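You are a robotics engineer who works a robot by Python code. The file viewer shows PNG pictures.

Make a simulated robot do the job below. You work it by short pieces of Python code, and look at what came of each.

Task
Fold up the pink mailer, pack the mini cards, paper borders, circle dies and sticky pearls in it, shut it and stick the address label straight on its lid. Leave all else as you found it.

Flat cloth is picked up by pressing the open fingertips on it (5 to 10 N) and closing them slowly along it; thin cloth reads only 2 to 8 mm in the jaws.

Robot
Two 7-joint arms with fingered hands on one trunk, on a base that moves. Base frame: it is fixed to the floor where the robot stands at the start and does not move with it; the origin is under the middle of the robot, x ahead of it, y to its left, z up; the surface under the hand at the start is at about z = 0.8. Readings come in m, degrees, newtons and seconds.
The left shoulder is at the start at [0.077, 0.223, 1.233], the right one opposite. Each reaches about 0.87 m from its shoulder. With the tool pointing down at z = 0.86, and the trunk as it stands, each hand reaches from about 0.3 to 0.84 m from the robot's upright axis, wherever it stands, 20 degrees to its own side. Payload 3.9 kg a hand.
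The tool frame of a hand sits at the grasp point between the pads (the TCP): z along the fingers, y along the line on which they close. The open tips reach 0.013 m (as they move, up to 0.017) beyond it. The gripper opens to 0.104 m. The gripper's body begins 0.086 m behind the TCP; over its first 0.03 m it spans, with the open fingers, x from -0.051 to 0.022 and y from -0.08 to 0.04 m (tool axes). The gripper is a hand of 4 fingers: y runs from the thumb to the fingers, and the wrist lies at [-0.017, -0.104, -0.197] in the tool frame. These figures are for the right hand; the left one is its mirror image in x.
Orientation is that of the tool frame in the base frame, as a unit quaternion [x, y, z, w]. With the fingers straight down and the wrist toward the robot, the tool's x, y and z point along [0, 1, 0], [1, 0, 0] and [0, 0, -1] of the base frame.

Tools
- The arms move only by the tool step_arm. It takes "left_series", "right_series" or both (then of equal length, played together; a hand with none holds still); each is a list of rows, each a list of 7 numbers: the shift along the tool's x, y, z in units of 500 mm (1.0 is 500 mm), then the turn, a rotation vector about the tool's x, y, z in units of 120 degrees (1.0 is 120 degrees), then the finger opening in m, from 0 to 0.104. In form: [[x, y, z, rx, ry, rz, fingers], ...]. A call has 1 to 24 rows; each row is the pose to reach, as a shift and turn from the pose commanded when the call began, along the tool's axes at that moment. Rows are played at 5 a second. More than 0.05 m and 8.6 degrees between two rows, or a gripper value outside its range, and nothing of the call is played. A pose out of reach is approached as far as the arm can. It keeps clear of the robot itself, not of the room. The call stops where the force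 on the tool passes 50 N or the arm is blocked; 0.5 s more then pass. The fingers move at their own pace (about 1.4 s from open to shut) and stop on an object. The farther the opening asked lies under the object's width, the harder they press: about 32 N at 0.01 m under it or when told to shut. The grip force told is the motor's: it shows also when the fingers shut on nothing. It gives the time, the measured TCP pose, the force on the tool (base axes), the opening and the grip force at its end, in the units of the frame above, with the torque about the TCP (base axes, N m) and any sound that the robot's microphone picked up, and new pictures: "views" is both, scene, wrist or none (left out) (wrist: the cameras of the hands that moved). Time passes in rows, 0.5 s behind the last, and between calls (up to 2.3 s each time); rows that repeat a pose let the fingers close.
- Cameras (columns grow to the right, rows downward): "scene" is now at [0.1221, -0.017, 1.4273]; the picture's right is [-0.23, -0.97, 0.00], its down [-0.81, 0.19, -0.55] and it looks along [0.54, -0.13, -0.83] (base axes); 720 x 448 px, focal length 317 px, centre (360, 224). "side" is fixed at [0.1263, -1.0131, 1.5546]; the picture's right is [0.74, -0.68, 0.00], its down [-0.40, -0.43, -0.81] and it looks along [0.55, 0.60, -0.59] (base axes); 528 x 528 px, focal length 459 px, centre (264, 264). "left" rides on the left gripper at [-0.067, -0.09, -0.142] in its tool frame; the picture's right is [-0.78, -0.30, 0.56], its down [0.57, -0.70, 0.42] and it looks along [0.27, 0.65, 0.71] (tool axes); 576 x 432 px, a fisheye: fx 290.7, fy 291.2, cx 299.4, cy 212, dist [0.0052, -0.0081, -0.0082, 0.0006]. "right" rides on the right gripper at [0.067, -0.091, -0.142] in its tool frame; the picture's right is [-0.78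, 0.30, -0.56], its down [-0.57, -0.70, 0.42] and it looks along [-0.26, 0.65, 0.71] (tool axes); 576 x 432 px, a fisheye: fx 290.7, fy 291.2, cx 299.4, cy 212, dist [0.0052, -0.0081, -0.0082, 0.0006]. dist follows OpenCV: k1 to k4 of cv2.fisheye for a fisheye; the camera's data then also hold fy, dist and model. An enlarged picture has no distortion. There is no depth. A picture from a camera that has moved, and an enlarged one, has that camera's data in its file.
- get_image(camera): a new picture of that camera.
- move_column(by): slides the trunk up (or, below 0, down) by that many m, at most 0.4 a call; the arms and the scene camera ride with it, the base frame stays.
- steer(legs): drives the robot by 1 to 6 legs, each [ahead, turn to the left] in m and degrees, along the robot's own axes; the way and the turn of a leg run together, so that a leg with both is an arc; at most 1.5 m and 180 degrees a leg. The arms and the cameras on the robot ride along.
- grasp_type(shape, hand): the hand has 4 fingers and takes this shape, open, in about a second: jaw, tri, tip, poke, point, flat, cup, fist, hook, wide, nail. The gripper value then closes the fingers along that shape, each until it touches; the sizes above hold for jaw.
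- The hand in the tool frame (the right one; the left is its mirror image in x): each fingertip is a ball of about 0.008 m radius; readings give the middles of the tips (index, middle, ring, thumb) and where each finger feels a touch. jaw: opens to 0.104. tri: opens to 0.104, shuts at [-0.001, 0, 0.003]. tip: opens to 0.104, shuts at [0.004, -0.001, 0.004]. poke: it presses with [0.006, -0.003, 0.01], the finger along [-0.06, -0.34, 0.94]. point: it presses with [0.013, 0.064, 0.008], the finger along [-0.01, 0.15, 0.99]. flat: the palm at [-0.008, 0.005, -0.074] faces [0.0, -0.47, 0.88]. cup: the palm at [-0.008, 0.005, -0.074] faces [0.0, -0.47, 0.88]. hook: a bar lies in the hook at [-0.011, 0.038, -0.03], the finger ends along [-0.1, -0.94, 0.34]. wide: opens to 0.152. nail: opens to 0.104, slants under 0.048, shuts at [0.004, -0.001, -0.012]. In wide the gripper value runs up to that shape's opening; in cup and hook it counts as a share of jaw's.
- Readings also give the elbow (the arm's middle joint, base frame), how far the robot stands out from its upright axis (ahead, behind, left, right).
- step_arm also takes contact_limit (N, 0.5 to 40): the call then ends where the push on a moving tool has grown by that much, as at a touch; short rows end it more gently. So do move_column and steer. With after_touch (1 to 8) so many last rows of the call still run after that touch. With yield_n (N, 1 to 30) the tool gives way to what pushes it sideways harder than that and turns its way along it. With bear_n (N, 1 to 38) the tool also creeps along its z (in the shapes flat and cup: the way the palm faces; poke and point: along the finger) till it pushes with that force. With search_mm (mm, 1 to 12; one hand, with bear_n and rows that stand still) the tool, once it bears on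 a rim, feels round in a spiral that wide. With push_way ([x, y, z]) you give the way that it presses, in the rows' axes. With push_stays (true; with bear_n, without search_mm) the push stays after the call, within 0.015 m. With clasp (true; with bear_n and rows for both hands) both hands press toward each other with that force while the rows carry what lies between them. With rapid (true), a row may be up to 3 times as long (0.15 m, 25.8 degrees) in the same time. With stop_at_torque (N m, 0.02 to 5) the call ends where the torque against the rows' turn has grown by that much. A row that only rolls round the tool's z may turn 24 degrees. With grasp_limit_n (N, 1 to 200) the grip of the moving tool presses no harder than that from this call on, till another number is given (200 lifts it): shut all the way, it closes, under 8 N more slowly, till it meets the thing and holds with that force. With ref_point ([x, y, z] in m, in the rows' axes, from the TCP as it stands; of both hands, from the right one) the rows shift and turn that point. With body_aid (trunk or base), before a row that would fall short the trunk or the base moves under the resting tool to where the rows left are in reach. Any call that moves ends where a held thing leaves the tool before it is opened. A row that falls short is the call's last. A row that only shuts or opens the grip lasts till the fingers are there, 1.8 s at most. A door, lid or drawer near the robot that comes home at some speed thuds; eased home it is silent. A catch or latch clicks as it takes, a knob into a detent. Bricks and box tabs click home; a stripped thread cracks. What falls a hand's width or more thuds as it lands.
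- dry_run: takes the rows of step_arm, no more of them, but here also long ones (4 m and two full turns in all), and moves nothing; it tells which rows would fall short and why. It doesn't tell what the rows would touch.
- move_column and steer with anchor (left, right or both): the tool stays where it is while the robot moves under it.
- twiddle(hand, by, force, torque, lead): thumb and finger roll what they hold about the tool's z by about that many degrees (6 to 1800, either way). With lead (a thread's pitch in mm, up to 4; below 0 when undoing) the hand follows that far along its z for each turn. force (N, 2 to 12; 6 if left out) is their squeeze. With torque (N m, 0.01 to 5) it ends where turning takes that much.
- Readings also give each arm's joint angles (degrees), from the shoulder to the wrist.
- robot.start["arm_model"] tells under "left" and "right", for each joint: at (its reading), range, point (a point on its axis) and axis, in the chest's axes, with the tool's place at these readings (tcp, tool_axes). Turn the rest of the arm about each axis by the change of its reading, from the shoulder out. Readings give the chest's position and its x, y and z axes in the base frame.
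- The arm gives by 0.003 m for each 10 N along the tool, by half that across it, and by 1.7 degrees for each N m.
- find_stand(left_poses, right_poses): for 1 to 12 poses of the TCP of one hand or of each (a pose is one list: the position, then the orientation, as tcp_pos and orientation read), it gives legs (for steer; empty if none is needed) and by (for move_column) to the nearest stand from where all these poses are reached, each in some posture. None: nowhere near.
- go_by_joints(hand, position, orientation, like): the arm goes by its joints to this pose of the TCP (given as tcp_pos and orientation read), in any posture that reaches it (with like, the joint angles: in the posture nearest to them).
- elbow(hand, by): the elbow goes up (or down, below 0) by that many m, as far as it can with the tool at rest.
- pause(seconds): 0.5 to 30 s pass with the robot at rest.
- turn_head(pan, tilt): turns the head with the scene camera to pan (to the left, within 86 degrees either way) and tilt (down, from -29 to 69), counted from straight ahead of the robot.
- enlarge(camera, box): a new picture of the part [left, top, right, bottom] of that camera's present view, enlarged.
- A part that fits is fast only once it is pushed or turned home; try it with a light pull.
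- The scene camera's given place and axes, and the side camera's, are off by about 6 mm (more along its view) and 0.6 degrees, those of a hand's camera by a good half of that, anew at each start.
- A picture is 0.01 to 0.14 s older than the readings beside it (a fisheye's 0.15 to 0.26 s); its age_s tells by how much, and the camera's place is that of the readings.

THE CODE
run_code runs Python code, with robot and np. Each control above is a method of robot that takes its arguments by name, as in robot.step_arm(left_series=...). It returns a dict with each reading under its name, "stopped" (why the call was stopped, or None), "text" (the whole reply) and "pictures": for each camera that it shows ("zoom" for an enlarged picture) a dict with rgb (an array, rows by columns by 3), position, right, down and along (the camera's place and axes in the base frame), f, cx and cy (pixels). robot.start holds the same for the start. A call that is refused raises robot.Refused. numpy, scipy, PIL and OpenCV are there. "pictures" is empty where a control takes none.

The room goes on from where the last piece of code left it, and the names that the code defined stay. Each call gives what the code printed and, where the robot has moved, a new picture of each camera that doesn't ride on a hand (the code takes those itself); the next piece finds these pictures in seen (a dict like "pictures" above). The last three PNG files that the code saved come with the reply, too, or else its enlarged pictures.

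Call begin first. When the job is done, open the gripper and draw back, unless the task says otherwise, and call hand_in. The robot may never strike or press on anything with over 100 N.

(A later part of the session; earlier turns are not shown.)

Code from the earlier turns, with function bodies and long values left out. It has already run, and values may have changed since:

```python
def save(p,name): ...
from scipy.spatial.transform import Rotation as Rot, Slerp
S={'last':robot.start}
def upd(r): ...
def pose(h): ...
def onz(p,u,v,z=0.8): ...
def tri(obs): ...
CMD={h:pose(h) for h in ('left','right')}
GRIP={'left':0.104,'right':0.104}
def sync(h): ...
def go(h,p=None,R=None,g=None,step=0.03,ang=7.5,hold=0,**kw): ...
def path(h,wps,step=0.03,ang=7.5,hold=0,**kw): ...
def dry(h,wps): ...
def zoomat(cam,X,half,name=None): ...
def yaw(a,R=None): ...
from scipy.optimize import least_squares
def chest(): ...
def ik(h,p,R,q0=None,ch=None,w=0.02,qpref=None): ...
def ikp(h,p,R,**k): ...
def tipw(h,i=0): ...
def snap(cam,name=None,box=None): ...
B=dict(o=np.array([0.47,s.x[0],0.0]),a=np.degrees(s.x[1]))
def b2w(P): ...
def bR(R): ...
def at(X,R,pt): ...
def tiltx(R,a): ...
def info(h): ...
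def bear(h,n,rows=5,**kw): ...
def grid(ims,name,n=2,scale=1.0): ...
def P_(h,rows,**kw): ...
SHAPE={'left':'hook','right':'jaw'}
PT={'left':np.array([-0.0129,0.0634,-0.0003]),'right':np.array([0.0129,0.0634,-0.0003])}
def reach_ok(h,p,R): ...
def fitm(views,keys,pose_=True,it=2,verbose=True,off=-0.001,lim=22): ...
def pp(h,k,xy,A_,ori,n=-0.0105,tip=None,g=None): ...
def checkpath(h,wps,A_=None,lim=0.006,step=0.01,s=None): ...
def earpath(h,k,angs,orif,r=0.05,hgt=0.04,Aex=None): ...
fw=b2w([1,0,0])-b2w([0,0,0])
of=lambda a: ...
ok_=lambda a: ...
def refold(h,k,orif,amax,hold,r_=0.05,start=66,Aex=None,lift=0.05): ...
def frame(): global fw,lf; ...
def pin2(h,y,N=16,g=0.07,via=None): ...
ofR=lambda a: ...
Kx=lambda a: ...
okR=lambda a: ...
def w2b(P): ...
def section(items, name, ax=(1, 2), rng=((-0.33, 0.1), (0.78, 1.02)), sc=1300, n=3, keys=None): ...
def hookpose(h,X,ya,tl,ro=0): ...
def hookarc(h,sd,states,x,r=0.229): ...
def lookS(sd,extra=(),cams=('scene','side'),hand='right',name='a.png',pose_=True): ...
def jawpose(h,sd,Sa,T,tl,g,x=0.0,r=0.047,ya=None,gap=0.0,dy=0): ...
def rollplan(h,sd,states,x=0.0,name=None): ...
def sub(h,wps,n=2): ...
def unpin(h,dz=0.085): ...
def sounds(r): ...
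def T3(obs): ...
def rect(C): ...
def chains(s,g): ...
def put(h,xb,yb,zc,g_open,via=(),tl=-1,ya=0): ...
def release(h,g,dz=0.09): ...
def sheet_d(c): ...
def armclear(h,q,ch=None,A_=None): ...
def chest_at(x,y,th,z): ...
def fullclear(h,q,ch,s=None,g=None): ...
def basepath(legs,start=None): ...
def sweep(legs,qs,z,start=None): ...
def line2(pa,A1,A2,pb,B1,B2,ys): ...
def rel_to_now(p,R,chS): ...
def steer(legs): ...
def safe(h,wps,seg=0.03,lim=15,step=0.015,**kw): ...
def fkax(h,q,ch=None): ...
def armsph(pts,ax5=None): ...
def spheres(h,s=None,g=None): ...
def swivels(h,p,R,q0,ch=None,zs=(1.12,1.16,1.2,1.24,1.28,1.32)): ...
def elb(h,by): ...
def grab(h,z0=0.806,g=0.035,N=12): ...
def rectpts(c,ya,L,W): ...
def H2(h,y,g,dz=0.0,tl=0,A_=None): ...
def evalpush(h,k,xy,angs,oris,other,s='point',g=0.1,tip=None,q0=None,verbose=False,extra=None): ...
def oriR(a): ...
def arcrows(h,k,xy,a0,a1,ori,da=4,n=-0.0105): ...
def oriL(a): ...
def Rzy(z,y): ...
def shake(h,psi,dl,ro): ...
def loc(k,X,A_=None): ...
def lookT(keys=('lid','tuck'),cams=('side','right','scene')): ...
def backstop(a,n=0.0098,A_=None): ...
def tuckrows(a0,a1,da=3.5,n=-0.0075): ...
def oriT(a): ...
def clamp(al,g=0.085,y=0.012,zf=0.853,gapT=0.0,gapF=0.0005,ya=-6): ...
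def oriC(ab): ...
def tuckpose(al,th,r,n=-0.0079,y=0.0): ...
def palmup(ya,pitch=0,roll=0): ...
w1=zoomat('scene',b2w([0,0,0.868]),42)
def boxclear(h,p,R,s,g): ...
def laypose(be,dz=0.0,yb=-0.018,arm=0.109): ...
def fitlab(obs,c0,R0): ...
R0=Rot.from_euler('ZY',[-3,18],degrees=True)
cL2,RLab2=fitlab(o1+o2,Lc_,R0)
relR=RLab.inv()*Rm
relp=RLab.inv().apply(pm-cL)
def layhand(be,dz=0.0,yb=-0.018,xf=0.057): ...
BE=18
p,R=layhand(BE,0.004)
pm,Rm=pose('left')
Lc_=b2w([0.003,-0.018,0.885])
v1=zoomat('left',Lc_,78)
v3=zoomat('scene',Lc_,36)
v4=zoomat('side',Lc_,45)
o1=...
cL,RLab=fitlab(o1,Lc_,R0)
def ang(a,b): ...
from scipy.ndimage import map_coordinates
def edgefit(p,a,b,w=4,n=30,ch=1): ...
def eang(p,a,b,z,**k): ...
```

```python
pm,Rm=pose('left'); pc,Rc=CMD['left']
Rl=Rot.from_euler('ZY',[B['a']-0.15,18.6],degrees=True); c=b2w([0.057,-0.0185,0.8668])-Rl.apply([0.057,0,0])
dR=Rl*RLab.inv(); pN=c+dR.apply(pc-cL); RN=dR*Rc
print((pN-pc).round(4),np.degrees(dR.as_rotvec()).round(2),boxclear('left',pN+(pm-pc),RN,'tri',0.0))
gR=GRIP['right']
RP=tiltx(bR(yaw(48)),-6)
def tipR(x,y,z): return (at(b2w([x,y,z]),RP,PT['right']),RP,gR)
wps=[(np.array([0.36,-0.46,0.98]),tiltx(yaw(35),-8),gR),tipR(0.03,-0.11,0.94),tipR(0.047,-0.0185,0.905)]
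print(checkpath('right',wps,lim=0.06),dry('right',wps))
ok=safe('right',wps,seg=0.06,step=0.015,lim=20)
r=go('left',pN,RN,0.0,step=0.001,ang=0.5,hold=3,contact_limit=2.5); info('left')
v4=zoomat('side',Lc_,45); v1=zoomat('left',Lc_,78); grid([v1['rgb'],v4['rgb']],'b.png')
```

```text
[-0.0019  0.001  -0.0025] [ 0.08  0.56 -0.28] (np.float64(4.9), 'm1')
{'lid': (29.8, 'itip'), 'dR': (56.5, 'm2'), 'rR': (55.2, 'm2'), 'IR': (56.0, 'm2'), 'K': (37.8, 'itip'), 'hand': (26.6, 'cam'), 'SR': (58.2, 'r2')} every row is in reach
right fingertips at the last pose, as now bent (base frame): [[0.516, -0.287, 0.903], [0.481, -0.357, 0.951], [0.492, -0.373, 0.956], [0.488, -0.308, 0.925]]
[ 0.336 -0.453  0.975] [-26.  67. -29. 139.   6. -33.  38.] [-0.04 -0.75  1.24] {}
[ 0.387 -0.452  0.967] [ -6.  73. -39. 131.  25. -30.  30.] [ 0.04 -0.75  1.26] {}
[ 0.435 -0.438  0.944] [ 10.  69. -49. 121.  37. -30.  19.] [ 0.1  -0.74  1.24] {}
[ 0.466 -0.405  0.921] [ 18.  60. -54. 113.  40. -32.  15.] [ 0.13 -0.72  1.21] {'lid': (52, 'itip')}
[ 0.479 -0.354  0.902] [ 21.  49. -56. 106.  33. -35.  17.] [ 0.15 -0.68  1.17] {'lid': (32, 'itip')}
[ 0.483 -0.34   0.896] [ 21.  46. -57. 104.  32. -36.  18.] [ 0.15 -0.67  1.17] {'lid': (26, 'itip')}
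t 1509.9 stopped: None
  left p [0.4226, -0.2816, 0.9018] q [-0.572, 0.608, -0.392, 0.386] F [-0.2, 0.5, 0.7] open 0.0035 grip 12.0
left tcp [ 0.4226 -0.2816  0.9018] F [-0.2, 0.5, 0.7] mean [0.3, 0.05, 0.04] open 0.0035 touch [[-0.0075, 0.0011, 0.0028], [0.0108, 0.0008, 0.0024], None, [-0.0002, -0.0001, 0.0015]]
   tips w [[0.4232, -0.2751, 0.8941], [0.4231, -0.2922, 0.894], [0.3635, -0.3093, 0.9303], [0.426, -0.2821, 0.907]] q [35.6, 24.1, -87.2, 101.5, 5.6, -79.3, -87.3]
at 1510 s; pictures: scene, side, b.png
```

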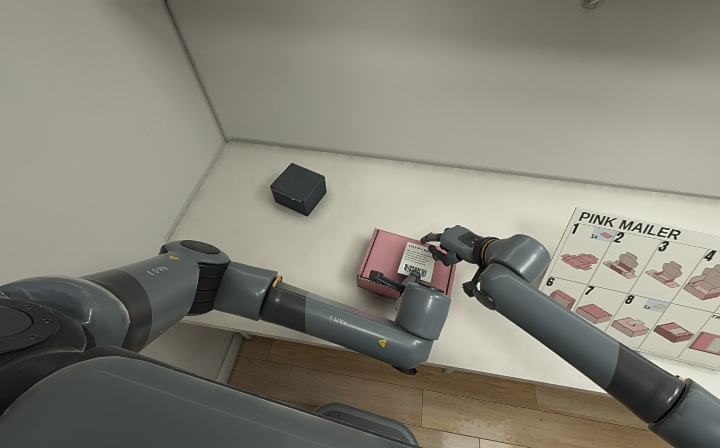

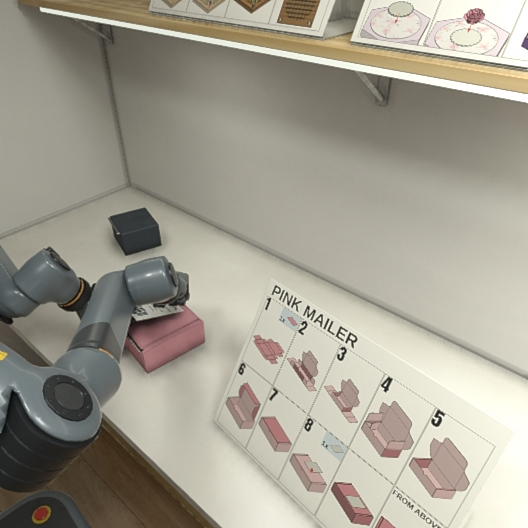

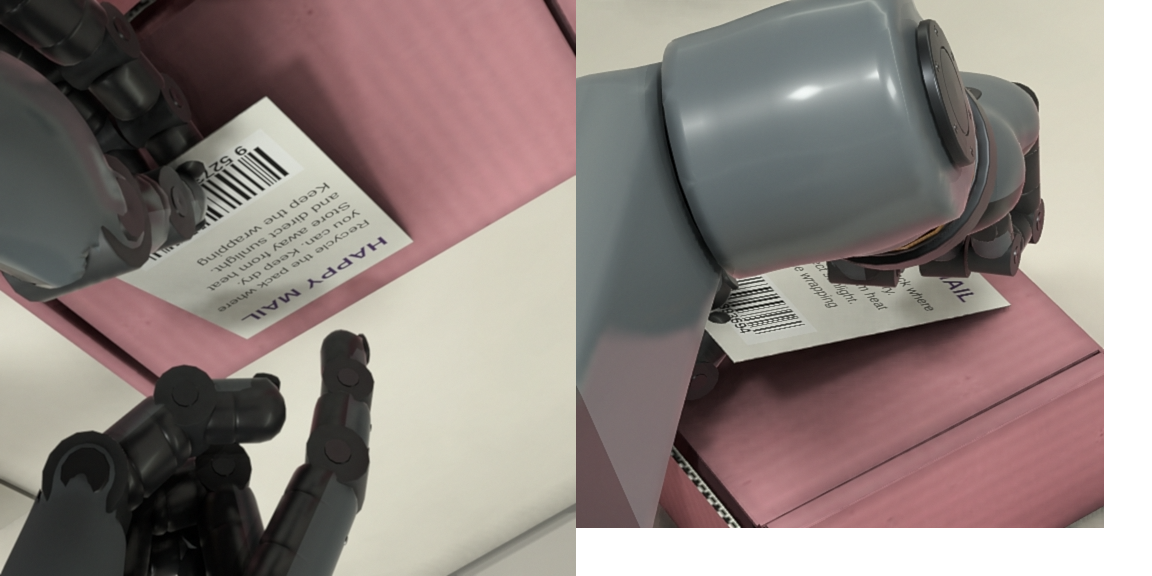

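```python
r=path('right',[tipR(0.049,-0.0185,0.886)],step=0.005,quiet=True,hold=1)
r=path('right',[tipR(0.049,-0.0185,0.870)],step=0.001,contact_limit=2.5); info('right'); print(sounds(r))
r=bear('right',3.5,rows=6,push_stays=True,push_way=[float(x) for x in CMD['right'][1].inv().apply([0,0,-1])],quiet=True); info('right'); info('left'); print(sounds(r)); sync('right')
print(w2b(tipw('right',0)))
v4=zoomat('side',Lc_,45); v1=zoomat('left',Lc_,78); grid([v1['rgb'],v4['rgb']],'b.png')
```

```text
t 1513.7 stopped: stopped in row 10 (right hand): the force on the tool changed by as much as was asked; the commanded pose now lies on the row's line, as far along as the tool got
  right p [0.4843, -0.3411, 0.8701] q [0.382, 0.922, 0.05, 0.018] F [0.3, -0.1, 1.7] open 0.0 grip 0.0
right tcp [ 0.4843 -0.3411  0.8701] F [0.3, -0.1, 1.7] mean None open 0.0 touch [[0.0143, 0.061, 0.0062], None, None, None]
   tips w [[0.5194, -0.2873, 0.8768], [0.4836, -0.3576, 0.9245], [0.4943, -0.3738, 0.9296], [0.4904, -0.3085, 0.8994]] q [20.6, 44.0, -57.5, 99.5, 30.7, -32.1, 16.1]
{}
right tcp [ 0.4839 -0.3408  0.8686] F [0.0, -1.2, 3.5] mean [0.27, -0.38, 2.61] open 0.0 touch [[0.0137, 0.0619, 0.0049], None, None, None]
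   tips w [[0.5191, -0.2871, 0.8753], [0.4831, -0.3572, 0.923], [0.4938, -0.3735, 0.9281], [0.49, -0.3082, 0.8978]] q [20.6, 43.8, -57.5, 99.3, 30.5, -32.2, 16.2]
left tcp [ 0.4225 -0.2815  0.9018] F [0.1, -0.5, -0.8] mean [0.18, -0.01, -0.22] open 0.0034 touch [[-0.0073, 0.0007, 0.0024], [0.0111, 0.0019, 0.0026], None, [0.0003, -0.0001, 0.0025]]
   tips w [[0.4231, -0.2749, 0.8941], [0.423, -0.2921, 0.894], [0.3635, -0.3095, 0.9303], [0.4259, -0.282, 0.907]] q [35.7, 24.1, -87.2, 101.4, 5.6, -79.3, -87.3]
{}
[ 0.0517 -0.017   0.8753]
at 1515 s; pictures: scene, side, b.png
```

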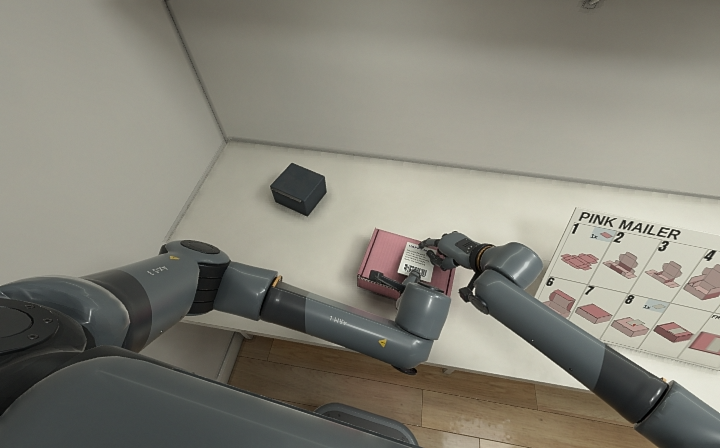

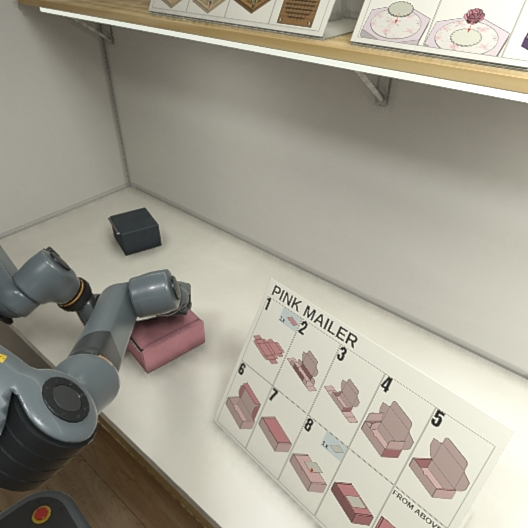

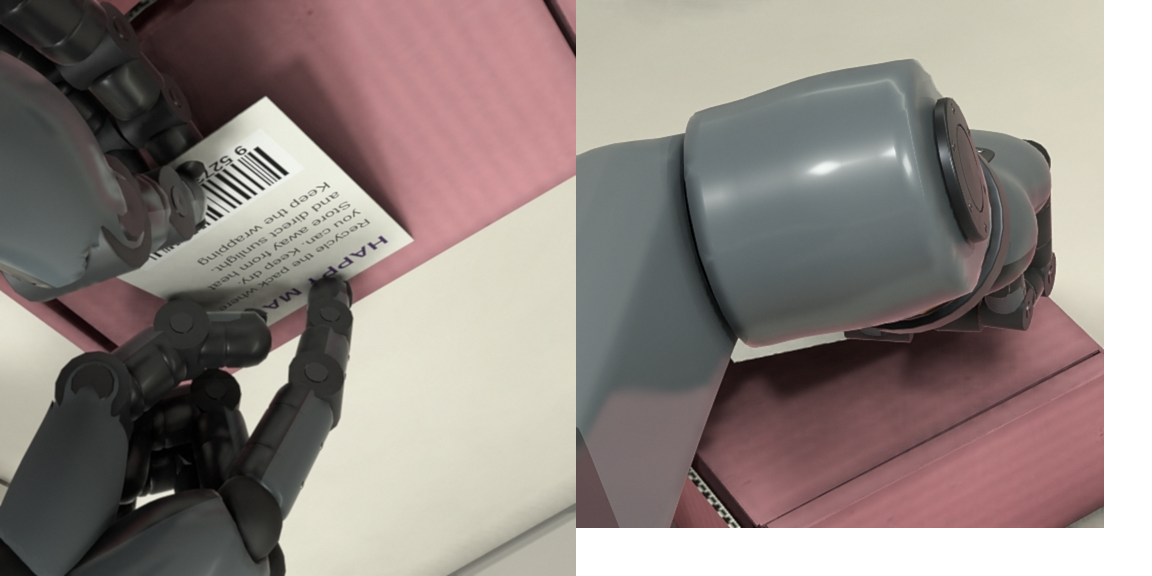

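```python
p,R=CMD['left']
rows=[(p+[0,0,0.0005],R,0.006)]*2+[(p+[0,0,0.002],R,0.014)]*5
r=P_('left',rows); info('left'); info('right'); print(sounds(r))
sync('left'); p,R=CMD['left']
r=path('left',[(p-fw*0.028+[0,0,-0.001],R,0.014)],step=0.0015,hold=2); info('left'); info('right'); print(sounds(r))
v1=zoomat('left',Lc_,90); v3=zoomat('scene',Lc_,36); grid([v1['rgb'],v3['rgb']],'b.png')
```

```text
t 1516.6 stopped: None
  left p [0.4206, -0.2821, 0.9031] q [-0.572, 0.609, -0.391, 0.385] F [-0.4, -0.8, 0.6] open 0.0132 grip 0.1
left tcp [ 0.4206 -0.2821  0.9031] F [-0.4, -0.8, 0.6] mean [-0.03, 0.17, -0.61] open 0.0132 touch None
   tips w [[0.4188, -0.2736, 0.8908], [0.4174, -0.2922, 0.8906], [0.3616, -0.3098, 0.9317], [0.4267, -0.2823, 0.9124]] q [35.7, 24.2, -87.1, 101.9, 5.7, -79.6, -87.3]
right tcp [ 0.4836 -0.3408  0.8685] F [1.4, -0.4, 3.0] mean [1.07, 0.27, 3.49] open 0.0 touch [[0.0141, 0.0605, 0.0047], None, None, None]
   tips w [[0.5188, -0.2871, 0.8752], [0.4828, -0.3572, 0.9229], [0.4935, -0.3735, 0.928], [0.4897, -0.3082, 0.8977]] q [20.4, 43.8, -57.5, 99.4, 30.3, -32.2, 16.3]
{}
t 1521.3 stopped: None
  left p [0.3942, -0.2811, 0.9021] q [-0.572, 0.609, -0.391, 0.385] F [-0.2, 0.0, 0.3] open 0.0146 grip 0.0
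left tcp [ 0.3942 -0.2811  0.9021] F [-0.2, 0.0, 0.3] mean [-0.04, -0.05, 0.26] open 0.0146 touch None
   tips w [[0.3931, -0.2726, 0.8874], [0.3918, -0.2917, 0.8881], [0.3461, -0.3093, 0.9292], [0.404, -0.2817, 0.9152]] q [33.7, 24.8, -89.1, 104.9, 3.0, -81.8, -85.3]
right tcp [ 0.4836 -0.3414  0.8676] F [-0.3, -0.4, 3.6] mean [-0.67, -0.28, 3.7] open 0.0959 touch [[0.013, 0.0603, 0.0057], None, None, None]
   tips w [[0.5173, -0.2889, 0.8742], [0.4828, -0.3578, 0.922], [0.4935, -0.374, 0.9271], [0.4896, -0.3088, 0.8968]] q [20.5, 43.7, -57.6, 99.1, 30.4, -32.0, 16.0]
{}
at 1521 s; pictures: scene, side, b.png
```

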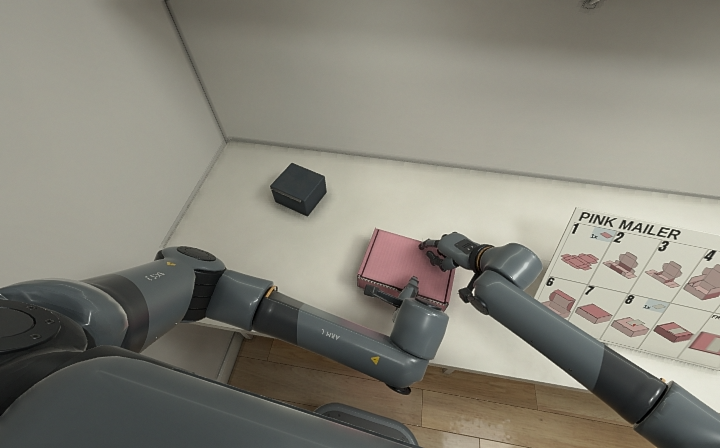

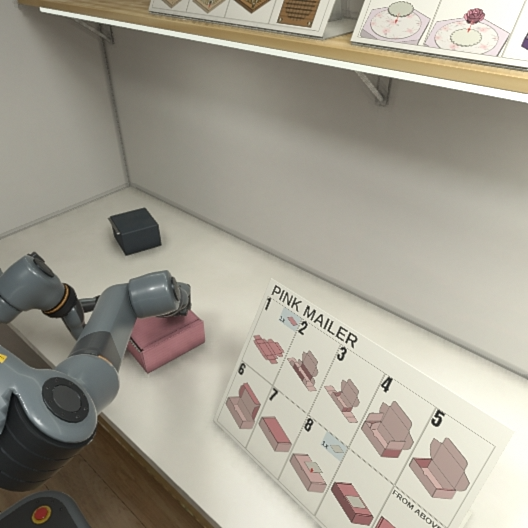

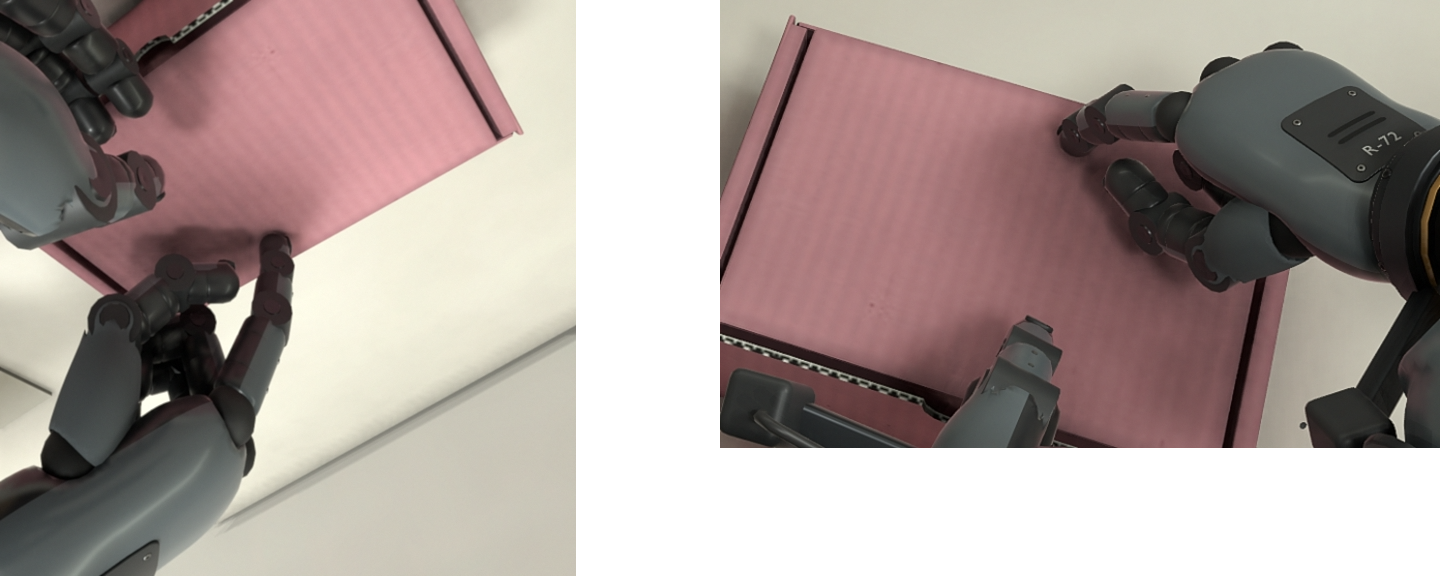

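```python
pl=snap('left'); pr=snap('right')
grid([pl['rgb'],pr['rgb']],'a.png')
z1=zoomat('right',tipw('right',0)-np.array([0.02,0,0.01]),70); z2=zoomat('left',tipw('right',0)-np.array([0.01,0,0.008]),28)
grid([z1['rgb'],z2['rgb']],'b.png')
print(S['last']['text'])
```

```text
clock: 1521.3
left_tcp_pos: [0.3942, -0.2811, 0.9021]
left_orientation: [-0.572, 0.609, -0.391, 0.385]
left_contact_force: [-0.2, 0.0, 0.3]
left_mean force: [-0.04, -0.05, 0.26]
left_wrist_torque: [-0.03, 0.0, 0.0]
left_opening: 0.0146
left_grip_force: 0.0
left_shape: tri
left_fingertips: [[-0.0081, 0.0143, 0.0045], [0.011, 0.0134, 0.0038], [0.0299, -0.0069, -0.0539], [-0.0002, -0.0159, 0.0038]]
left_joint angles: [33.7, 24.8, -89.1, 104.9, 3.0, -81.8, -85.3]
left_elbow: [0.1982, 0.0448, 1.1331]
right_tcp_pos: [0.4836, -0.3414, 0.8676]
right_orientation: [0.382, 0.923, 0.05, 0.019]
right_contact_force: [-0.3, -0.4, 3.6]
right_mean force: [-0.67, -0.28, 3.7]
right_still pressing with: 3.5
right_wrist_torque: [0.18, -0.11, 0.03]
right_opening: 0.0959
right_grip_force: 0.0
right_shape: point
right_fingertips: [[0.0133, 0.0613, 0.0], [-0.0109, -0.0063, -0.0554], [-0.0299, -0.0096, -0.061], [0.0189, 0.0303, -0.0261]]
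right_touch: [[0.013, 0.0603, 0.0057], -, -, -]
right_joint angles: [20.5, 43.7, -57.6, 99.1, 30.4, -32.0, 16.0]
right_elbow: [0.1517, -0.6565, 1.1542]
left joints allow a turn about the tool's z of: [100.0, -120.0]
trunk travel left (down, up): [-0.81, 0.13]
robot x, y, heading: [-0.0419, -0.2645, 0.9]
stands out: [0.574, 0.235, 0.362, 0.475]
chest position: [-0.0403, -0.2624, 1.3568]
chest axes: [[0.9999, 0.0122, 0.0001], [-0.0122, 0.9999, -0.0001], [-0.0001, 0.0001, 1.0]]
head pan, tilt: [15.1, 55.0]
at 1521 s; pictures: a.png, b.png
```

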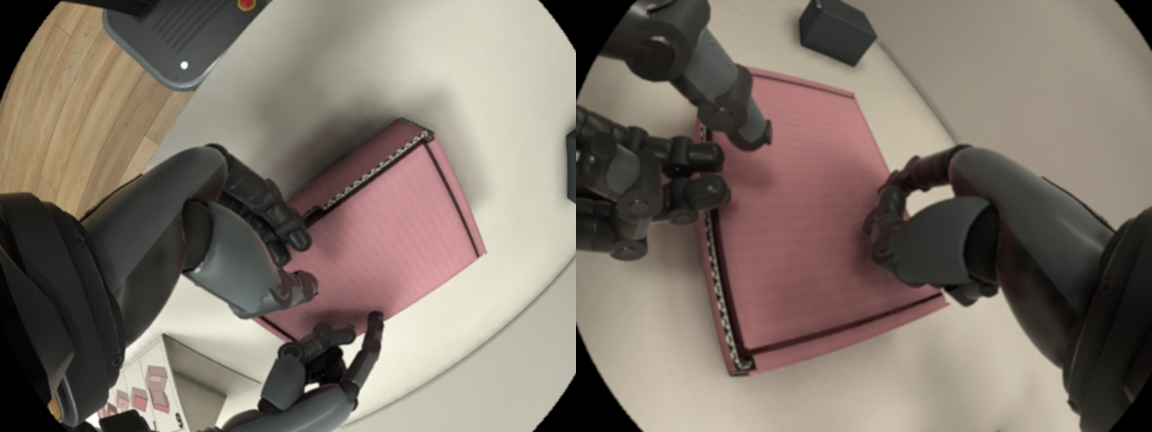

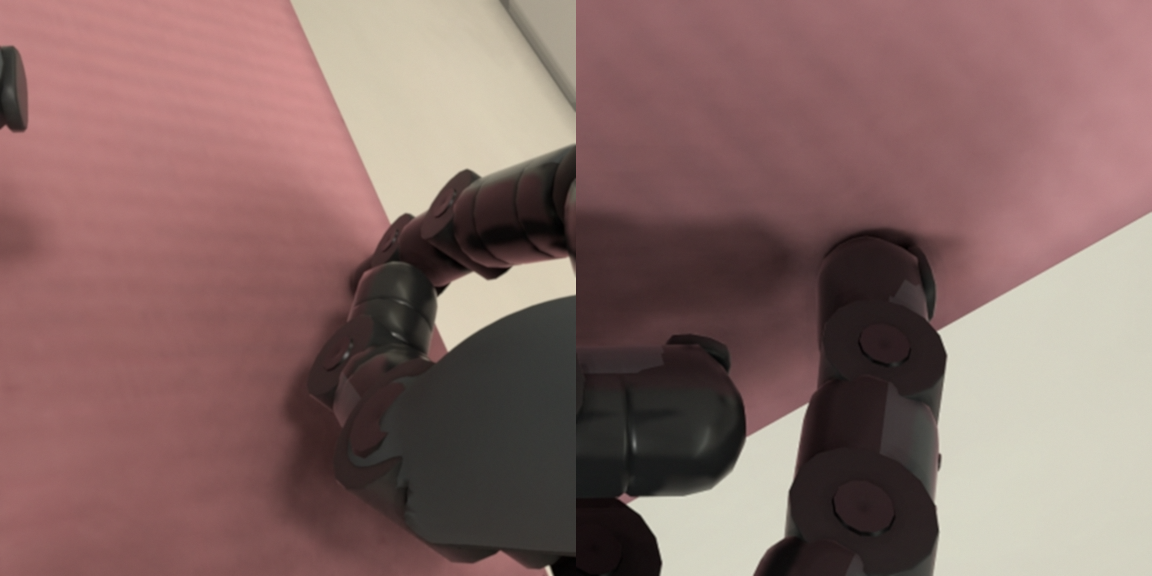

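```python
sync('right'); p,R=CMD['right']
r=go('right',p+[0,0,0.012],step=0.0015,hold=4); info('right'); print(sounds(r))
r=upd(robot.pause(seconds=2))
v1=zoomat('left',Lc_,90); v3=zoomat('scene',Lc_,36); grid([v1['rgb'],v3['rgb']],'b.png')
```

```text
t 1523.8 stopped: None
  right p [0.4841, -0.3403, 0.8765] q [0.383, 0.922, 0.047, 0.018] F [-1.3, -0.8, 0.7] open 0.0 grip 0.1
right tcp [ 0.4841 -0.3403  0.8765] F [-1.3, -0.8, 0.7] mean [0.28, 0.21, -0.11] open 0.0 touch None
   tips w [[0.5192, -0.2866, 0.8826], [0.4835, -0.3565, 0.931], [0.4942, -0.3727, 0.9361], [0.4903, -0.3075, 0.9056]] q [20.9, 44.5, -57.2, 100.9, 30.8, -33.8, 16.6]
{}
at 1526 s; pictures: scene, side, b.png
```

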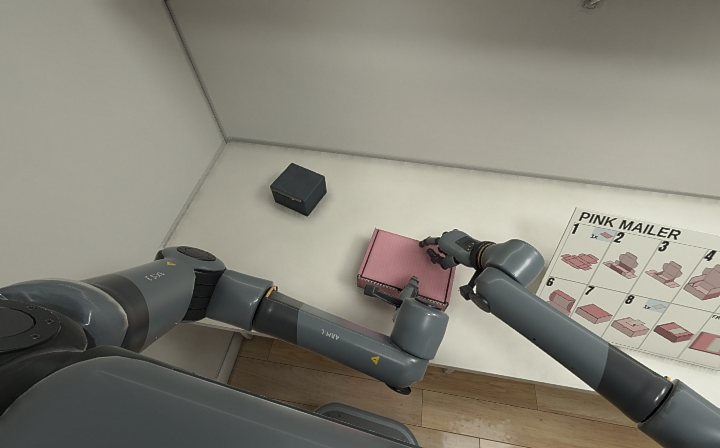

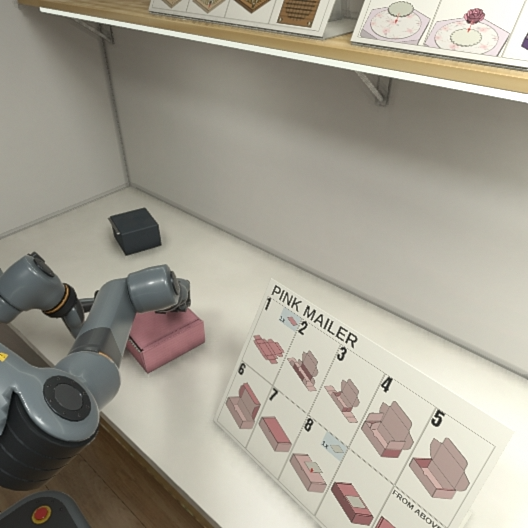

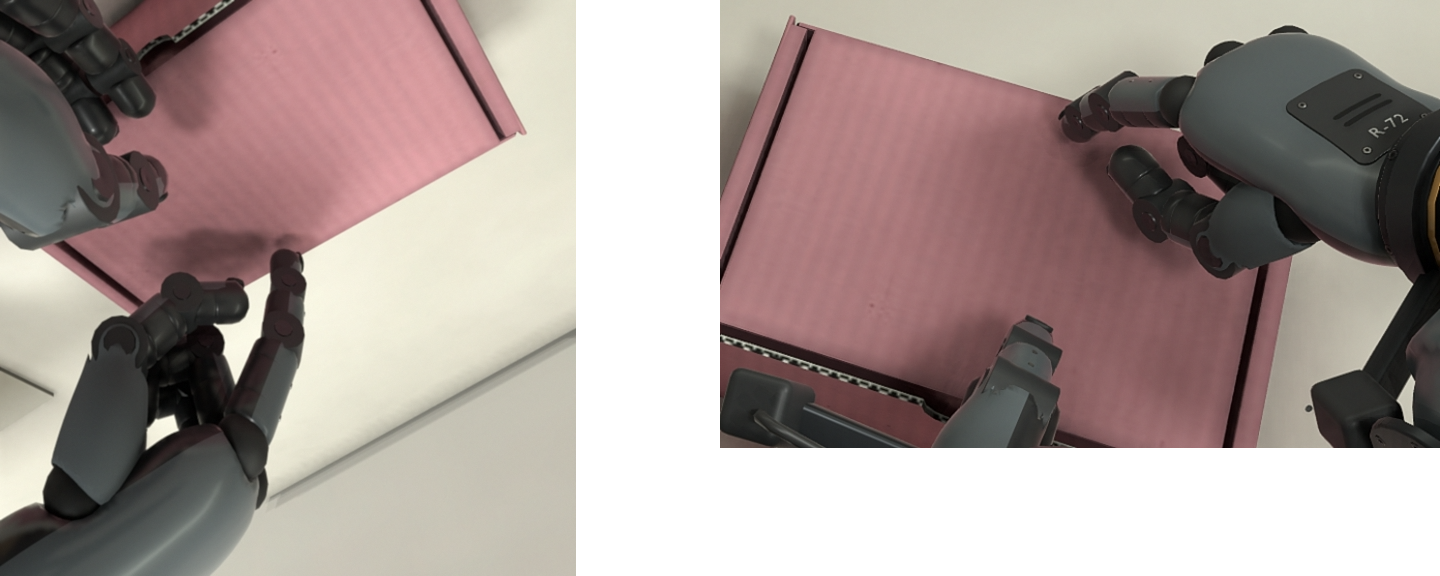

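```python
gR=GRIP['right']
r=path('right',[tipR(0.045,-0.03,0.92),tipR(0.02,-0.12,0.95),(np.array([0.35,-0.47,0.98]),tiltx(yaw(30),-8),gR)],step=0.02,ang=5,quiet=True)
p,R=CMD['left']
r=path('left',[(p+[0,0,0.05],R,0.026),(np.array([0.43,-0.05,0.97]),palmup(-8,15),0.026)],step=0.02,ang=4,quiet=True,hold=1)
ims=[]
for pan,tilt in ((0,69),(45,65),(-45,65)):
    r=upd(robot.turn_head(pan=pan,tilt=tilt)); ims.append(r['pictures']['scene']['rgb'])
r=upd(robot.turn_head(pan=0,tilt=50)); ims.append(r['pictures']['scene']['rgb'])
grid(ims,'a.png')
pl=snap('left'); pr=snap('right'); grid([pl['rgb'],pr['rgb']],'b.png')
z1=zoomat('scene',b2w([0,0,0.867]),38); z2=zoomat('side',b2w([0,0,0.86]),55); grid([z1['rgb'],z2['rgb']],'c.png')
```

```text
at 1539 s; pictures: scene, side, a.png, b.png, c.png
```

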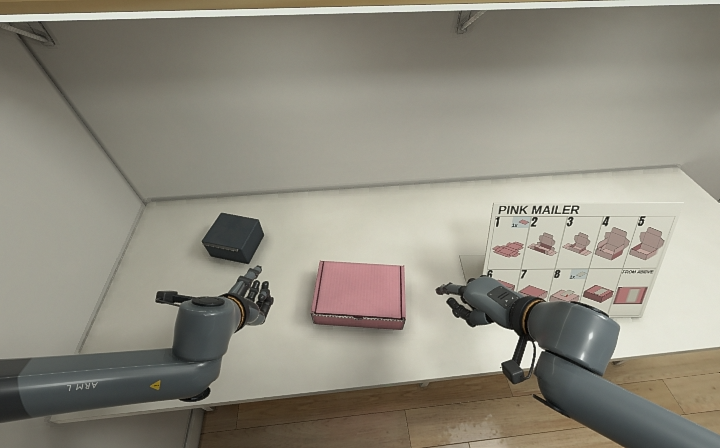

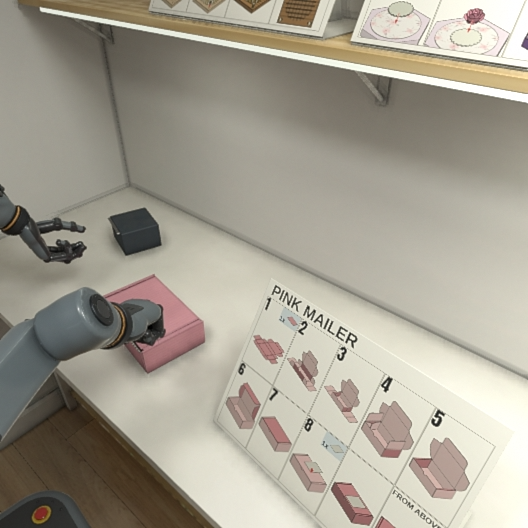

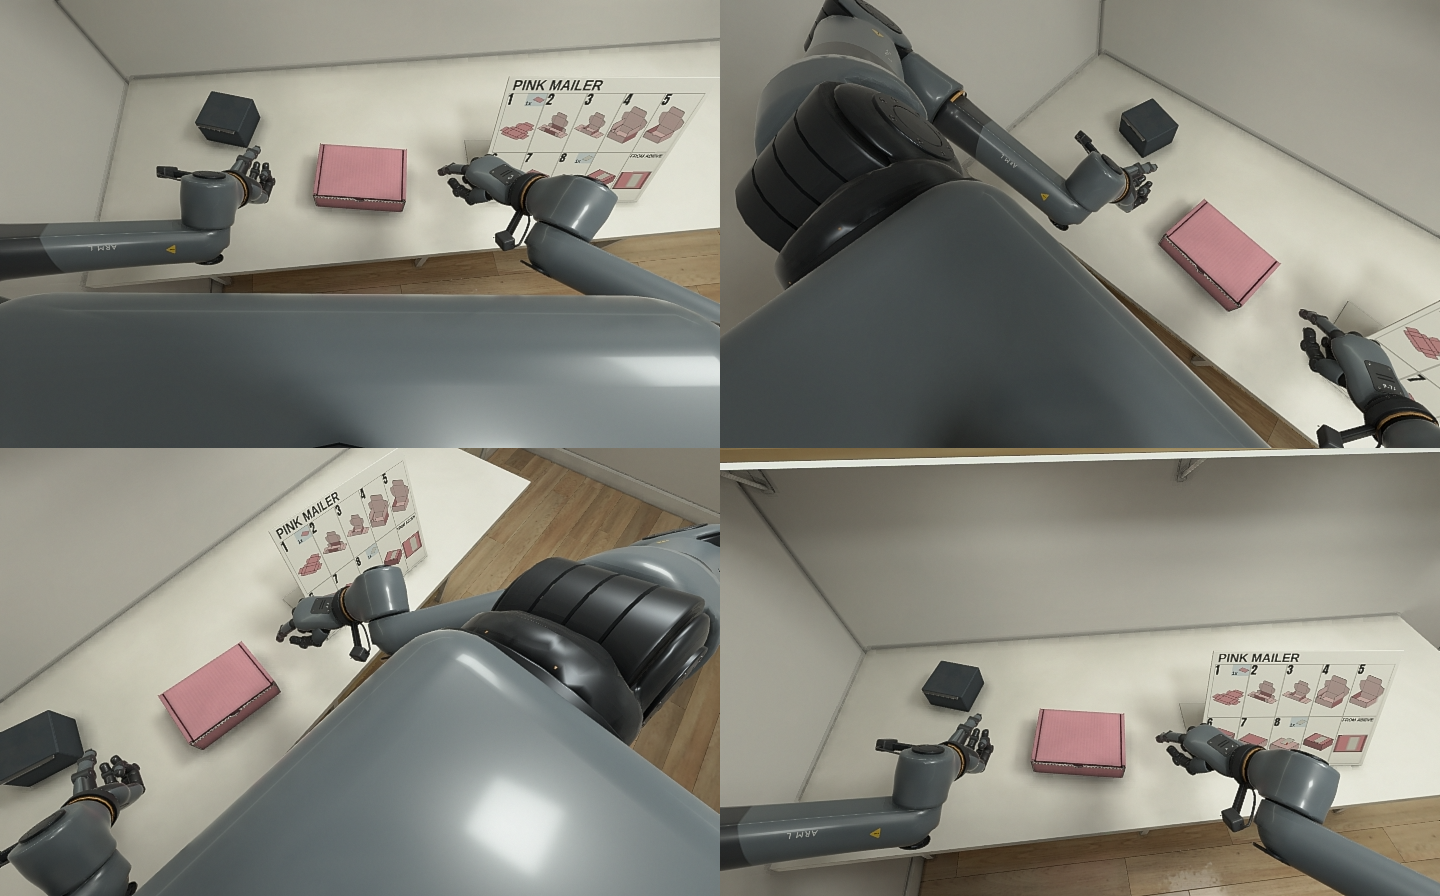

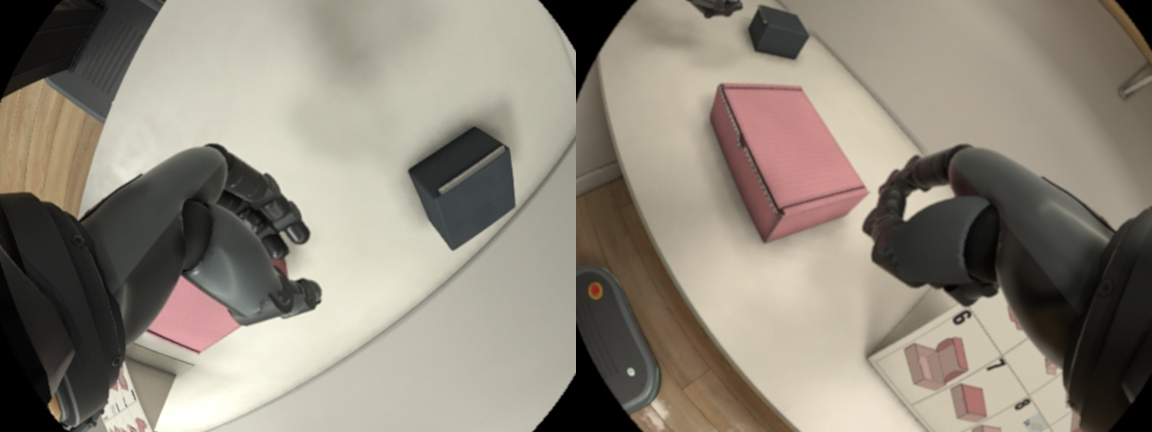

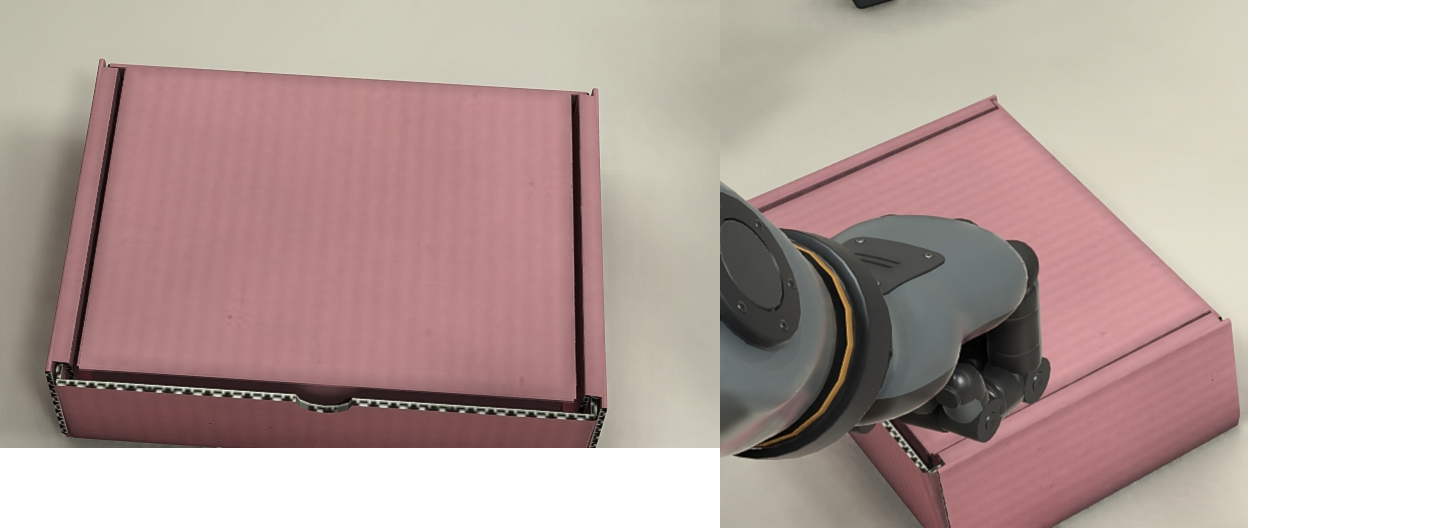

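```python
print(w2b(tri([(z1,297,396),(z2,0,0)][:1]*1+[(w1,272,365)])[0]) if False else '')
for a in [(297,396),(352,400),(324,410)]: print(w2b(onz(z1,*a,0.867)).round(4))
for a in [(127,68),(572,92),(574,401),(78,369)]: print(w2b(onz(z1,*a,0.867)).round(4))
RN_=tiltx(bR(yaw(25)),-12)
def tipN(x,y,z): return (at(b2w([x,y,z]),RN_,PT['right']),RN_,gR)
wps=[tipN(-0.082,-0.05,0.93),tipN(-0.0815,0.0,0.89)]
print(checkpath('right',wps,lim=0.03),dry('right',wps))
r=path('right',wps,step=0.02,ang=5,quiet=True,hold=2); print(w2b(tipw('right',0)).round(4))
r=path('right',[tipN(-0.0815,0.0,0.858)],step=0.001,contact_limit=2); info('right'); print(w2b(tipw('right',0)).round(4))
z3=zoomat('scene',b2w([-0.075,0,0.865]),14); z4=zoomat('left',b2w([-0.075,0,0.865]),40)
grid([z3['rgb'],z4['rgb']],'c.png')
```

```text
[-0.0756  0.011   0.867 ]
[-0.0758 -0.0104  0.867 ]
[-0.0805  0.0001  0.867 ]
[0.0699 0.0971 0.867 ]
[ 0.0708 -0.0983  0.867 ]
[-0.0705 -0.0966  0.867 ]
[-0.0702  0.0975  0.867 ]
{'F': (19.2, 'itip'), 'lid': (17.8, 'itip'), 'tuck': (18.4, 'itip')} every row is in reach
right fingertips at the last pose, as now bent (base frame): [[0.387, -0.262, 0.888], [0.322, -0.314, 0.929], [0.325, -0.334, 0.933], [0.35, -0.271, 0.907]]
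[-0.0815  0.0008  0.887 ]
t 1548.1 stopped: stopped in row 4 (right hand): the force on the tool changed by as much as was asked; the commanded pose now lies on the row's line, as far along as the tool got
  right p [0.3353, -0.2985, 0.8495] q [0.556, 0.825, 0.084, 0.057] F [-0.7, -0.8, -0.2] open 0.096 grip 0.0
right tcp [ 0.3353 -0.2985  0.8495] F [-0.7, -0.8, -0.2] mean None open 0.096 touch None
   tips w [[0.3876, -0.263, 0.8619], [0.3233, -0.3151, 0.9025], [0.3264, -0.3343, 0.9073], [0.3508, -0.2718, 0.8812]] q [-19.5, 24.2, -49.2, 107.4, -33.0, -35.9, 46.9]
[-0.0809  0.0002  0.8619]
at 1548 s; pictures: scene, side, c.png
```

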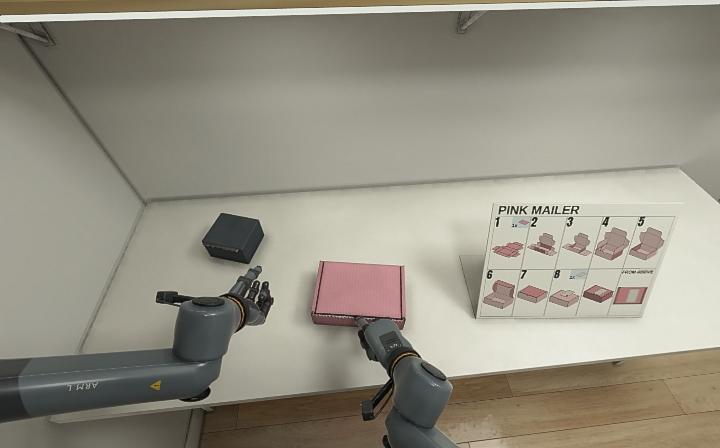

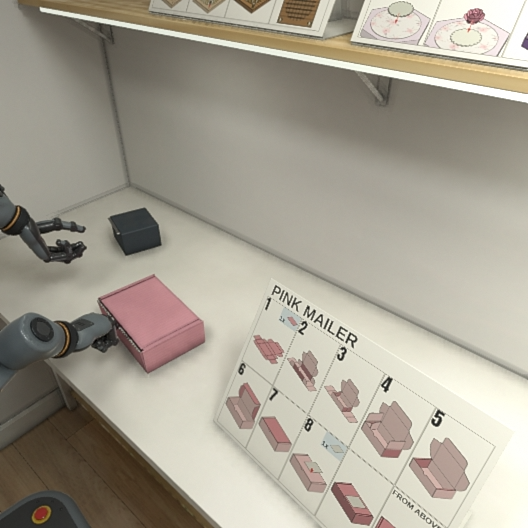

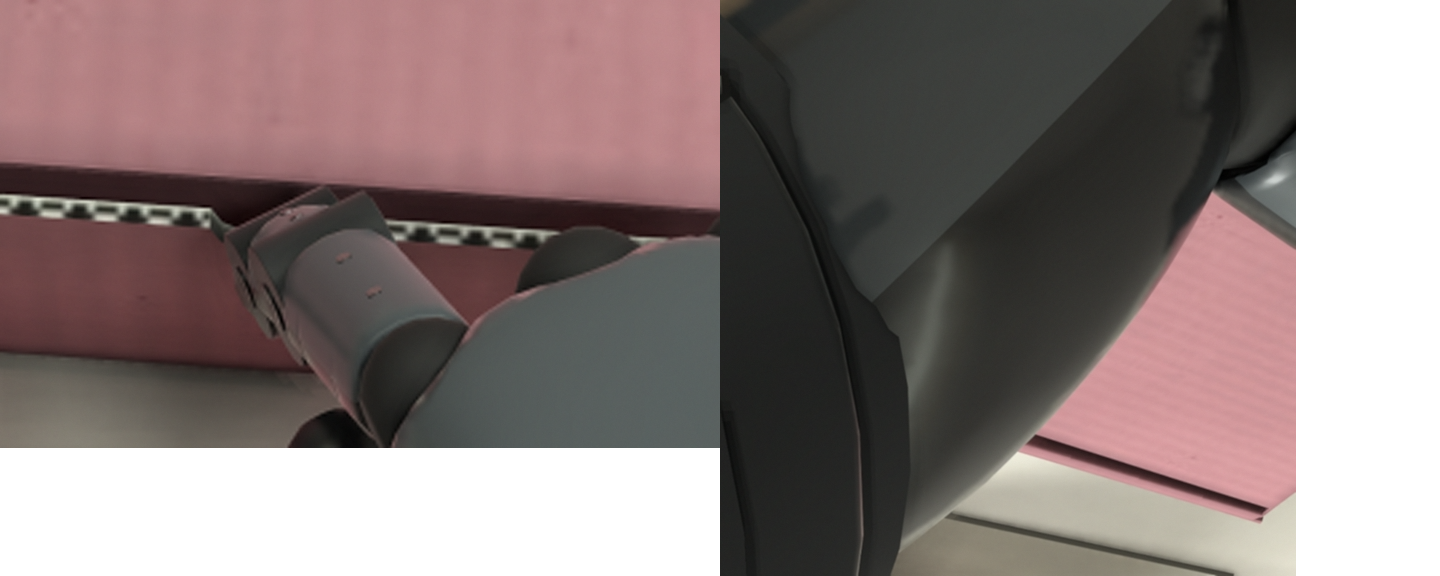

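```python
r=path('right',[tipN(-0.083,0.0,0.885)],step=0.006,quiet=True)
r=path('right',[tipN(-0.08,-0.05,0.93),(np.array([0.35,-0.45,0.97]),tiltx(yaw(30),-8),gR)],step=0.02,ang=5,quiet=True)
r=path('left',[(np.array([0.45,0.06,0.97]),palmup(-12,5),0.026)],step=0.02,ang=4,quiet=True,hold=1)
pT=np.array([0.42,0.02,1.0]); RT=tiltx(yaw(-10),-20)
qT=ikp('left',pT,RT,q0=[-35,58,-16,127,-26,-20,70])
q0=np.array(S['last']['left_joint angles']); print(q0)
bad={}
for t in np.linspace(0,1,11):
    q=q0+(qT-q0)*t
    for k,v in fullclear('left',q,chest()).items():
        if k not in bad or v[0]<bad[k][0]: bad[k]=v
print(bad)
if min(v[0] for v in bad.values())>60:
    r=upd(robot.go_by_joints(hand='left',position=[float(x) for x in pT],orientation=[float(x) for x in RT.as_quat()],like=[float(x) for x in qT])); sync('left'); print(r['stopped'],r['left_joint angles'],r['left_elbow'])
    r=upd(robot.grasp_type(shape='wide',hand='left')); SHAPE['left']='wide'; sync('left')
    WIDE={}
    for gg in (0.152,0.145,0.138,0.130,0.152):
        r=go('left',g=gg,hold=4,quiet=True); WIDE[gg]=np.array(r['left_fingertips']); print(gg,r['left_opening'],r['left_fingertips'])
    z2=zoomat('side',pose('left')[0]+[0,0,0.04],55,'z.png')
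```

```text
left q [-18.  77. -30. 124. -25. -26.  90.] err 0.000 0.0 margin 20 elbow [-0.006  0.241  1.281] wrist [0.26  0.065 1.149]
[ 10.7  86.4 -67.2 113.3 -38.2 -23.7 -63.7]
{'sheet': (632, 'barrel'), 'shelf': (379, 'barrel'), 'lid': (192, 'm1'), 'lwall': (58, 'upper1.0'), 'table': (118, 'm1'), 'box': (182, 'm1'), 'disp': (120, 'mtip')}
at 1554 s; pictures: scene, side
```

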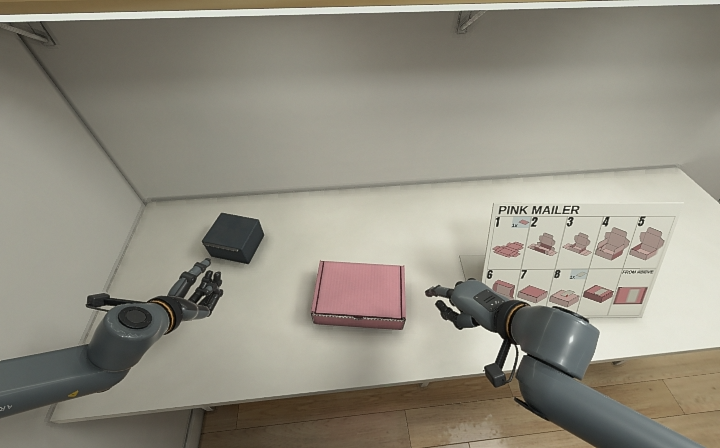

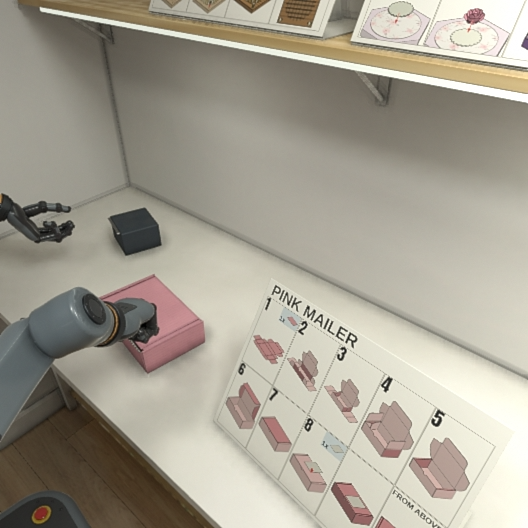

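```python
r=elb('left',-0.09)
qT,e,_,pts=ik('left',pT,RT,q0=[-30,45,-14,124,-20,-40,60],qpref=np.array([-30,45,-14,124,-20,-40,60]),w=0.15); print(qT.round(),e,pts[3])
q0=np.array(S['last']['left_joint angles']); bad={}
for t in np.linspace(0,1,11):
    q=q0+(qT-q0)*t
    for k,v in fullclear('left',q,chest()).items():
        if k not in bad or v[0]<bad[k][0]: bad[k]=v
print(bad)
if min(v[0] for v in bad.values())>60:
    r=upd(robot.go_by_joints(hand='left',position=[float(x) for x in pT],orientation=[float(x) for x in RT.as_quat()],like=[float(x) for x in qT])); sync('left'); print(r['stopped'],r['left_joint angles'],r['left_elbow'])
    r=upd(robot.grasp_type(shape='wide',hand='left')); SHAPE['left']='wide'; sync('left')
    WIDE={}
    for gg in (0.152,0.145,0.138,0.130,0.152):
        r=go('left',g=gg,hold=4,quiet=True); WIDE[gg]=np.array(r['left_fingertips']); print(gg,r['left_opening'],r['left_fingertips'])
    z2=zoomat('side',pose('left')[0]+[0,0,0.04],55,'z.png')
```

```text
elbow [-0.0215, 0.2202, 1.2297] [ -19.   66.  -32.  117.   -7.  -25. -117.] None {'lwall': (79, 'upper1.0')}
[-25.  60. -20. 127.  -6. -29.  56.] 3.550373550312149e-05 [-0.0516  0.2036  1.2137]
{'sheet': (632, 'fore1.0'), 'shelf': (379, 'barrel'), 'lid': (303, 'fore1.0'), 'lwall': (79, 'upper1.0'), 'table': (118, 'm1'), 'box': (194, 'm1'), 'disp': (120, 'mtip')}
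None [-25.4, 58.4, -18.8, 127.6, -4.2, -29.2, 53.3] [-0.0558, 0.1986, 1.2087]
0.152 0.1506 [[-0.0146, 0.082, -0.0136], [0.0108, 0.0839, -0.0131], [0.0362, 0.0832, -0.0151], [-0.0007, -0.0836, -0.014]]
0.145 0.1453 [[-0.0156, 0.0781, -0.0113], [0.0107, 0.0808, -0.0105], [0.0366, 0.0806, -0.0137], [-0.0005, -0.0812, -0.0125]]
0.138 0.1389 [[-0.014, 0.076, -0.0087], [0.0103, 0.0778, -0.0082], [0.037, 0.0776, -0.0094], [-0.0006, -0.0784, -0.0091]]
0.13 0.1301 [[-0.0136, 0.0717, -0.0054], [0.0106, 0.073, -0.0032], [0.036, 0.0731, -0.0062], [0.0004, -0.0743, -0.0036]]
0.152 0.1519 [[-0.0144, 0.0822, -0.0151], [0.011, 0.0834, -0.0125], [0.0371, 0.0833, -0.0172], [-0.0005, -0.0835, -0.0149]]
at 1568 s; pictures: scene, side, z.png
```

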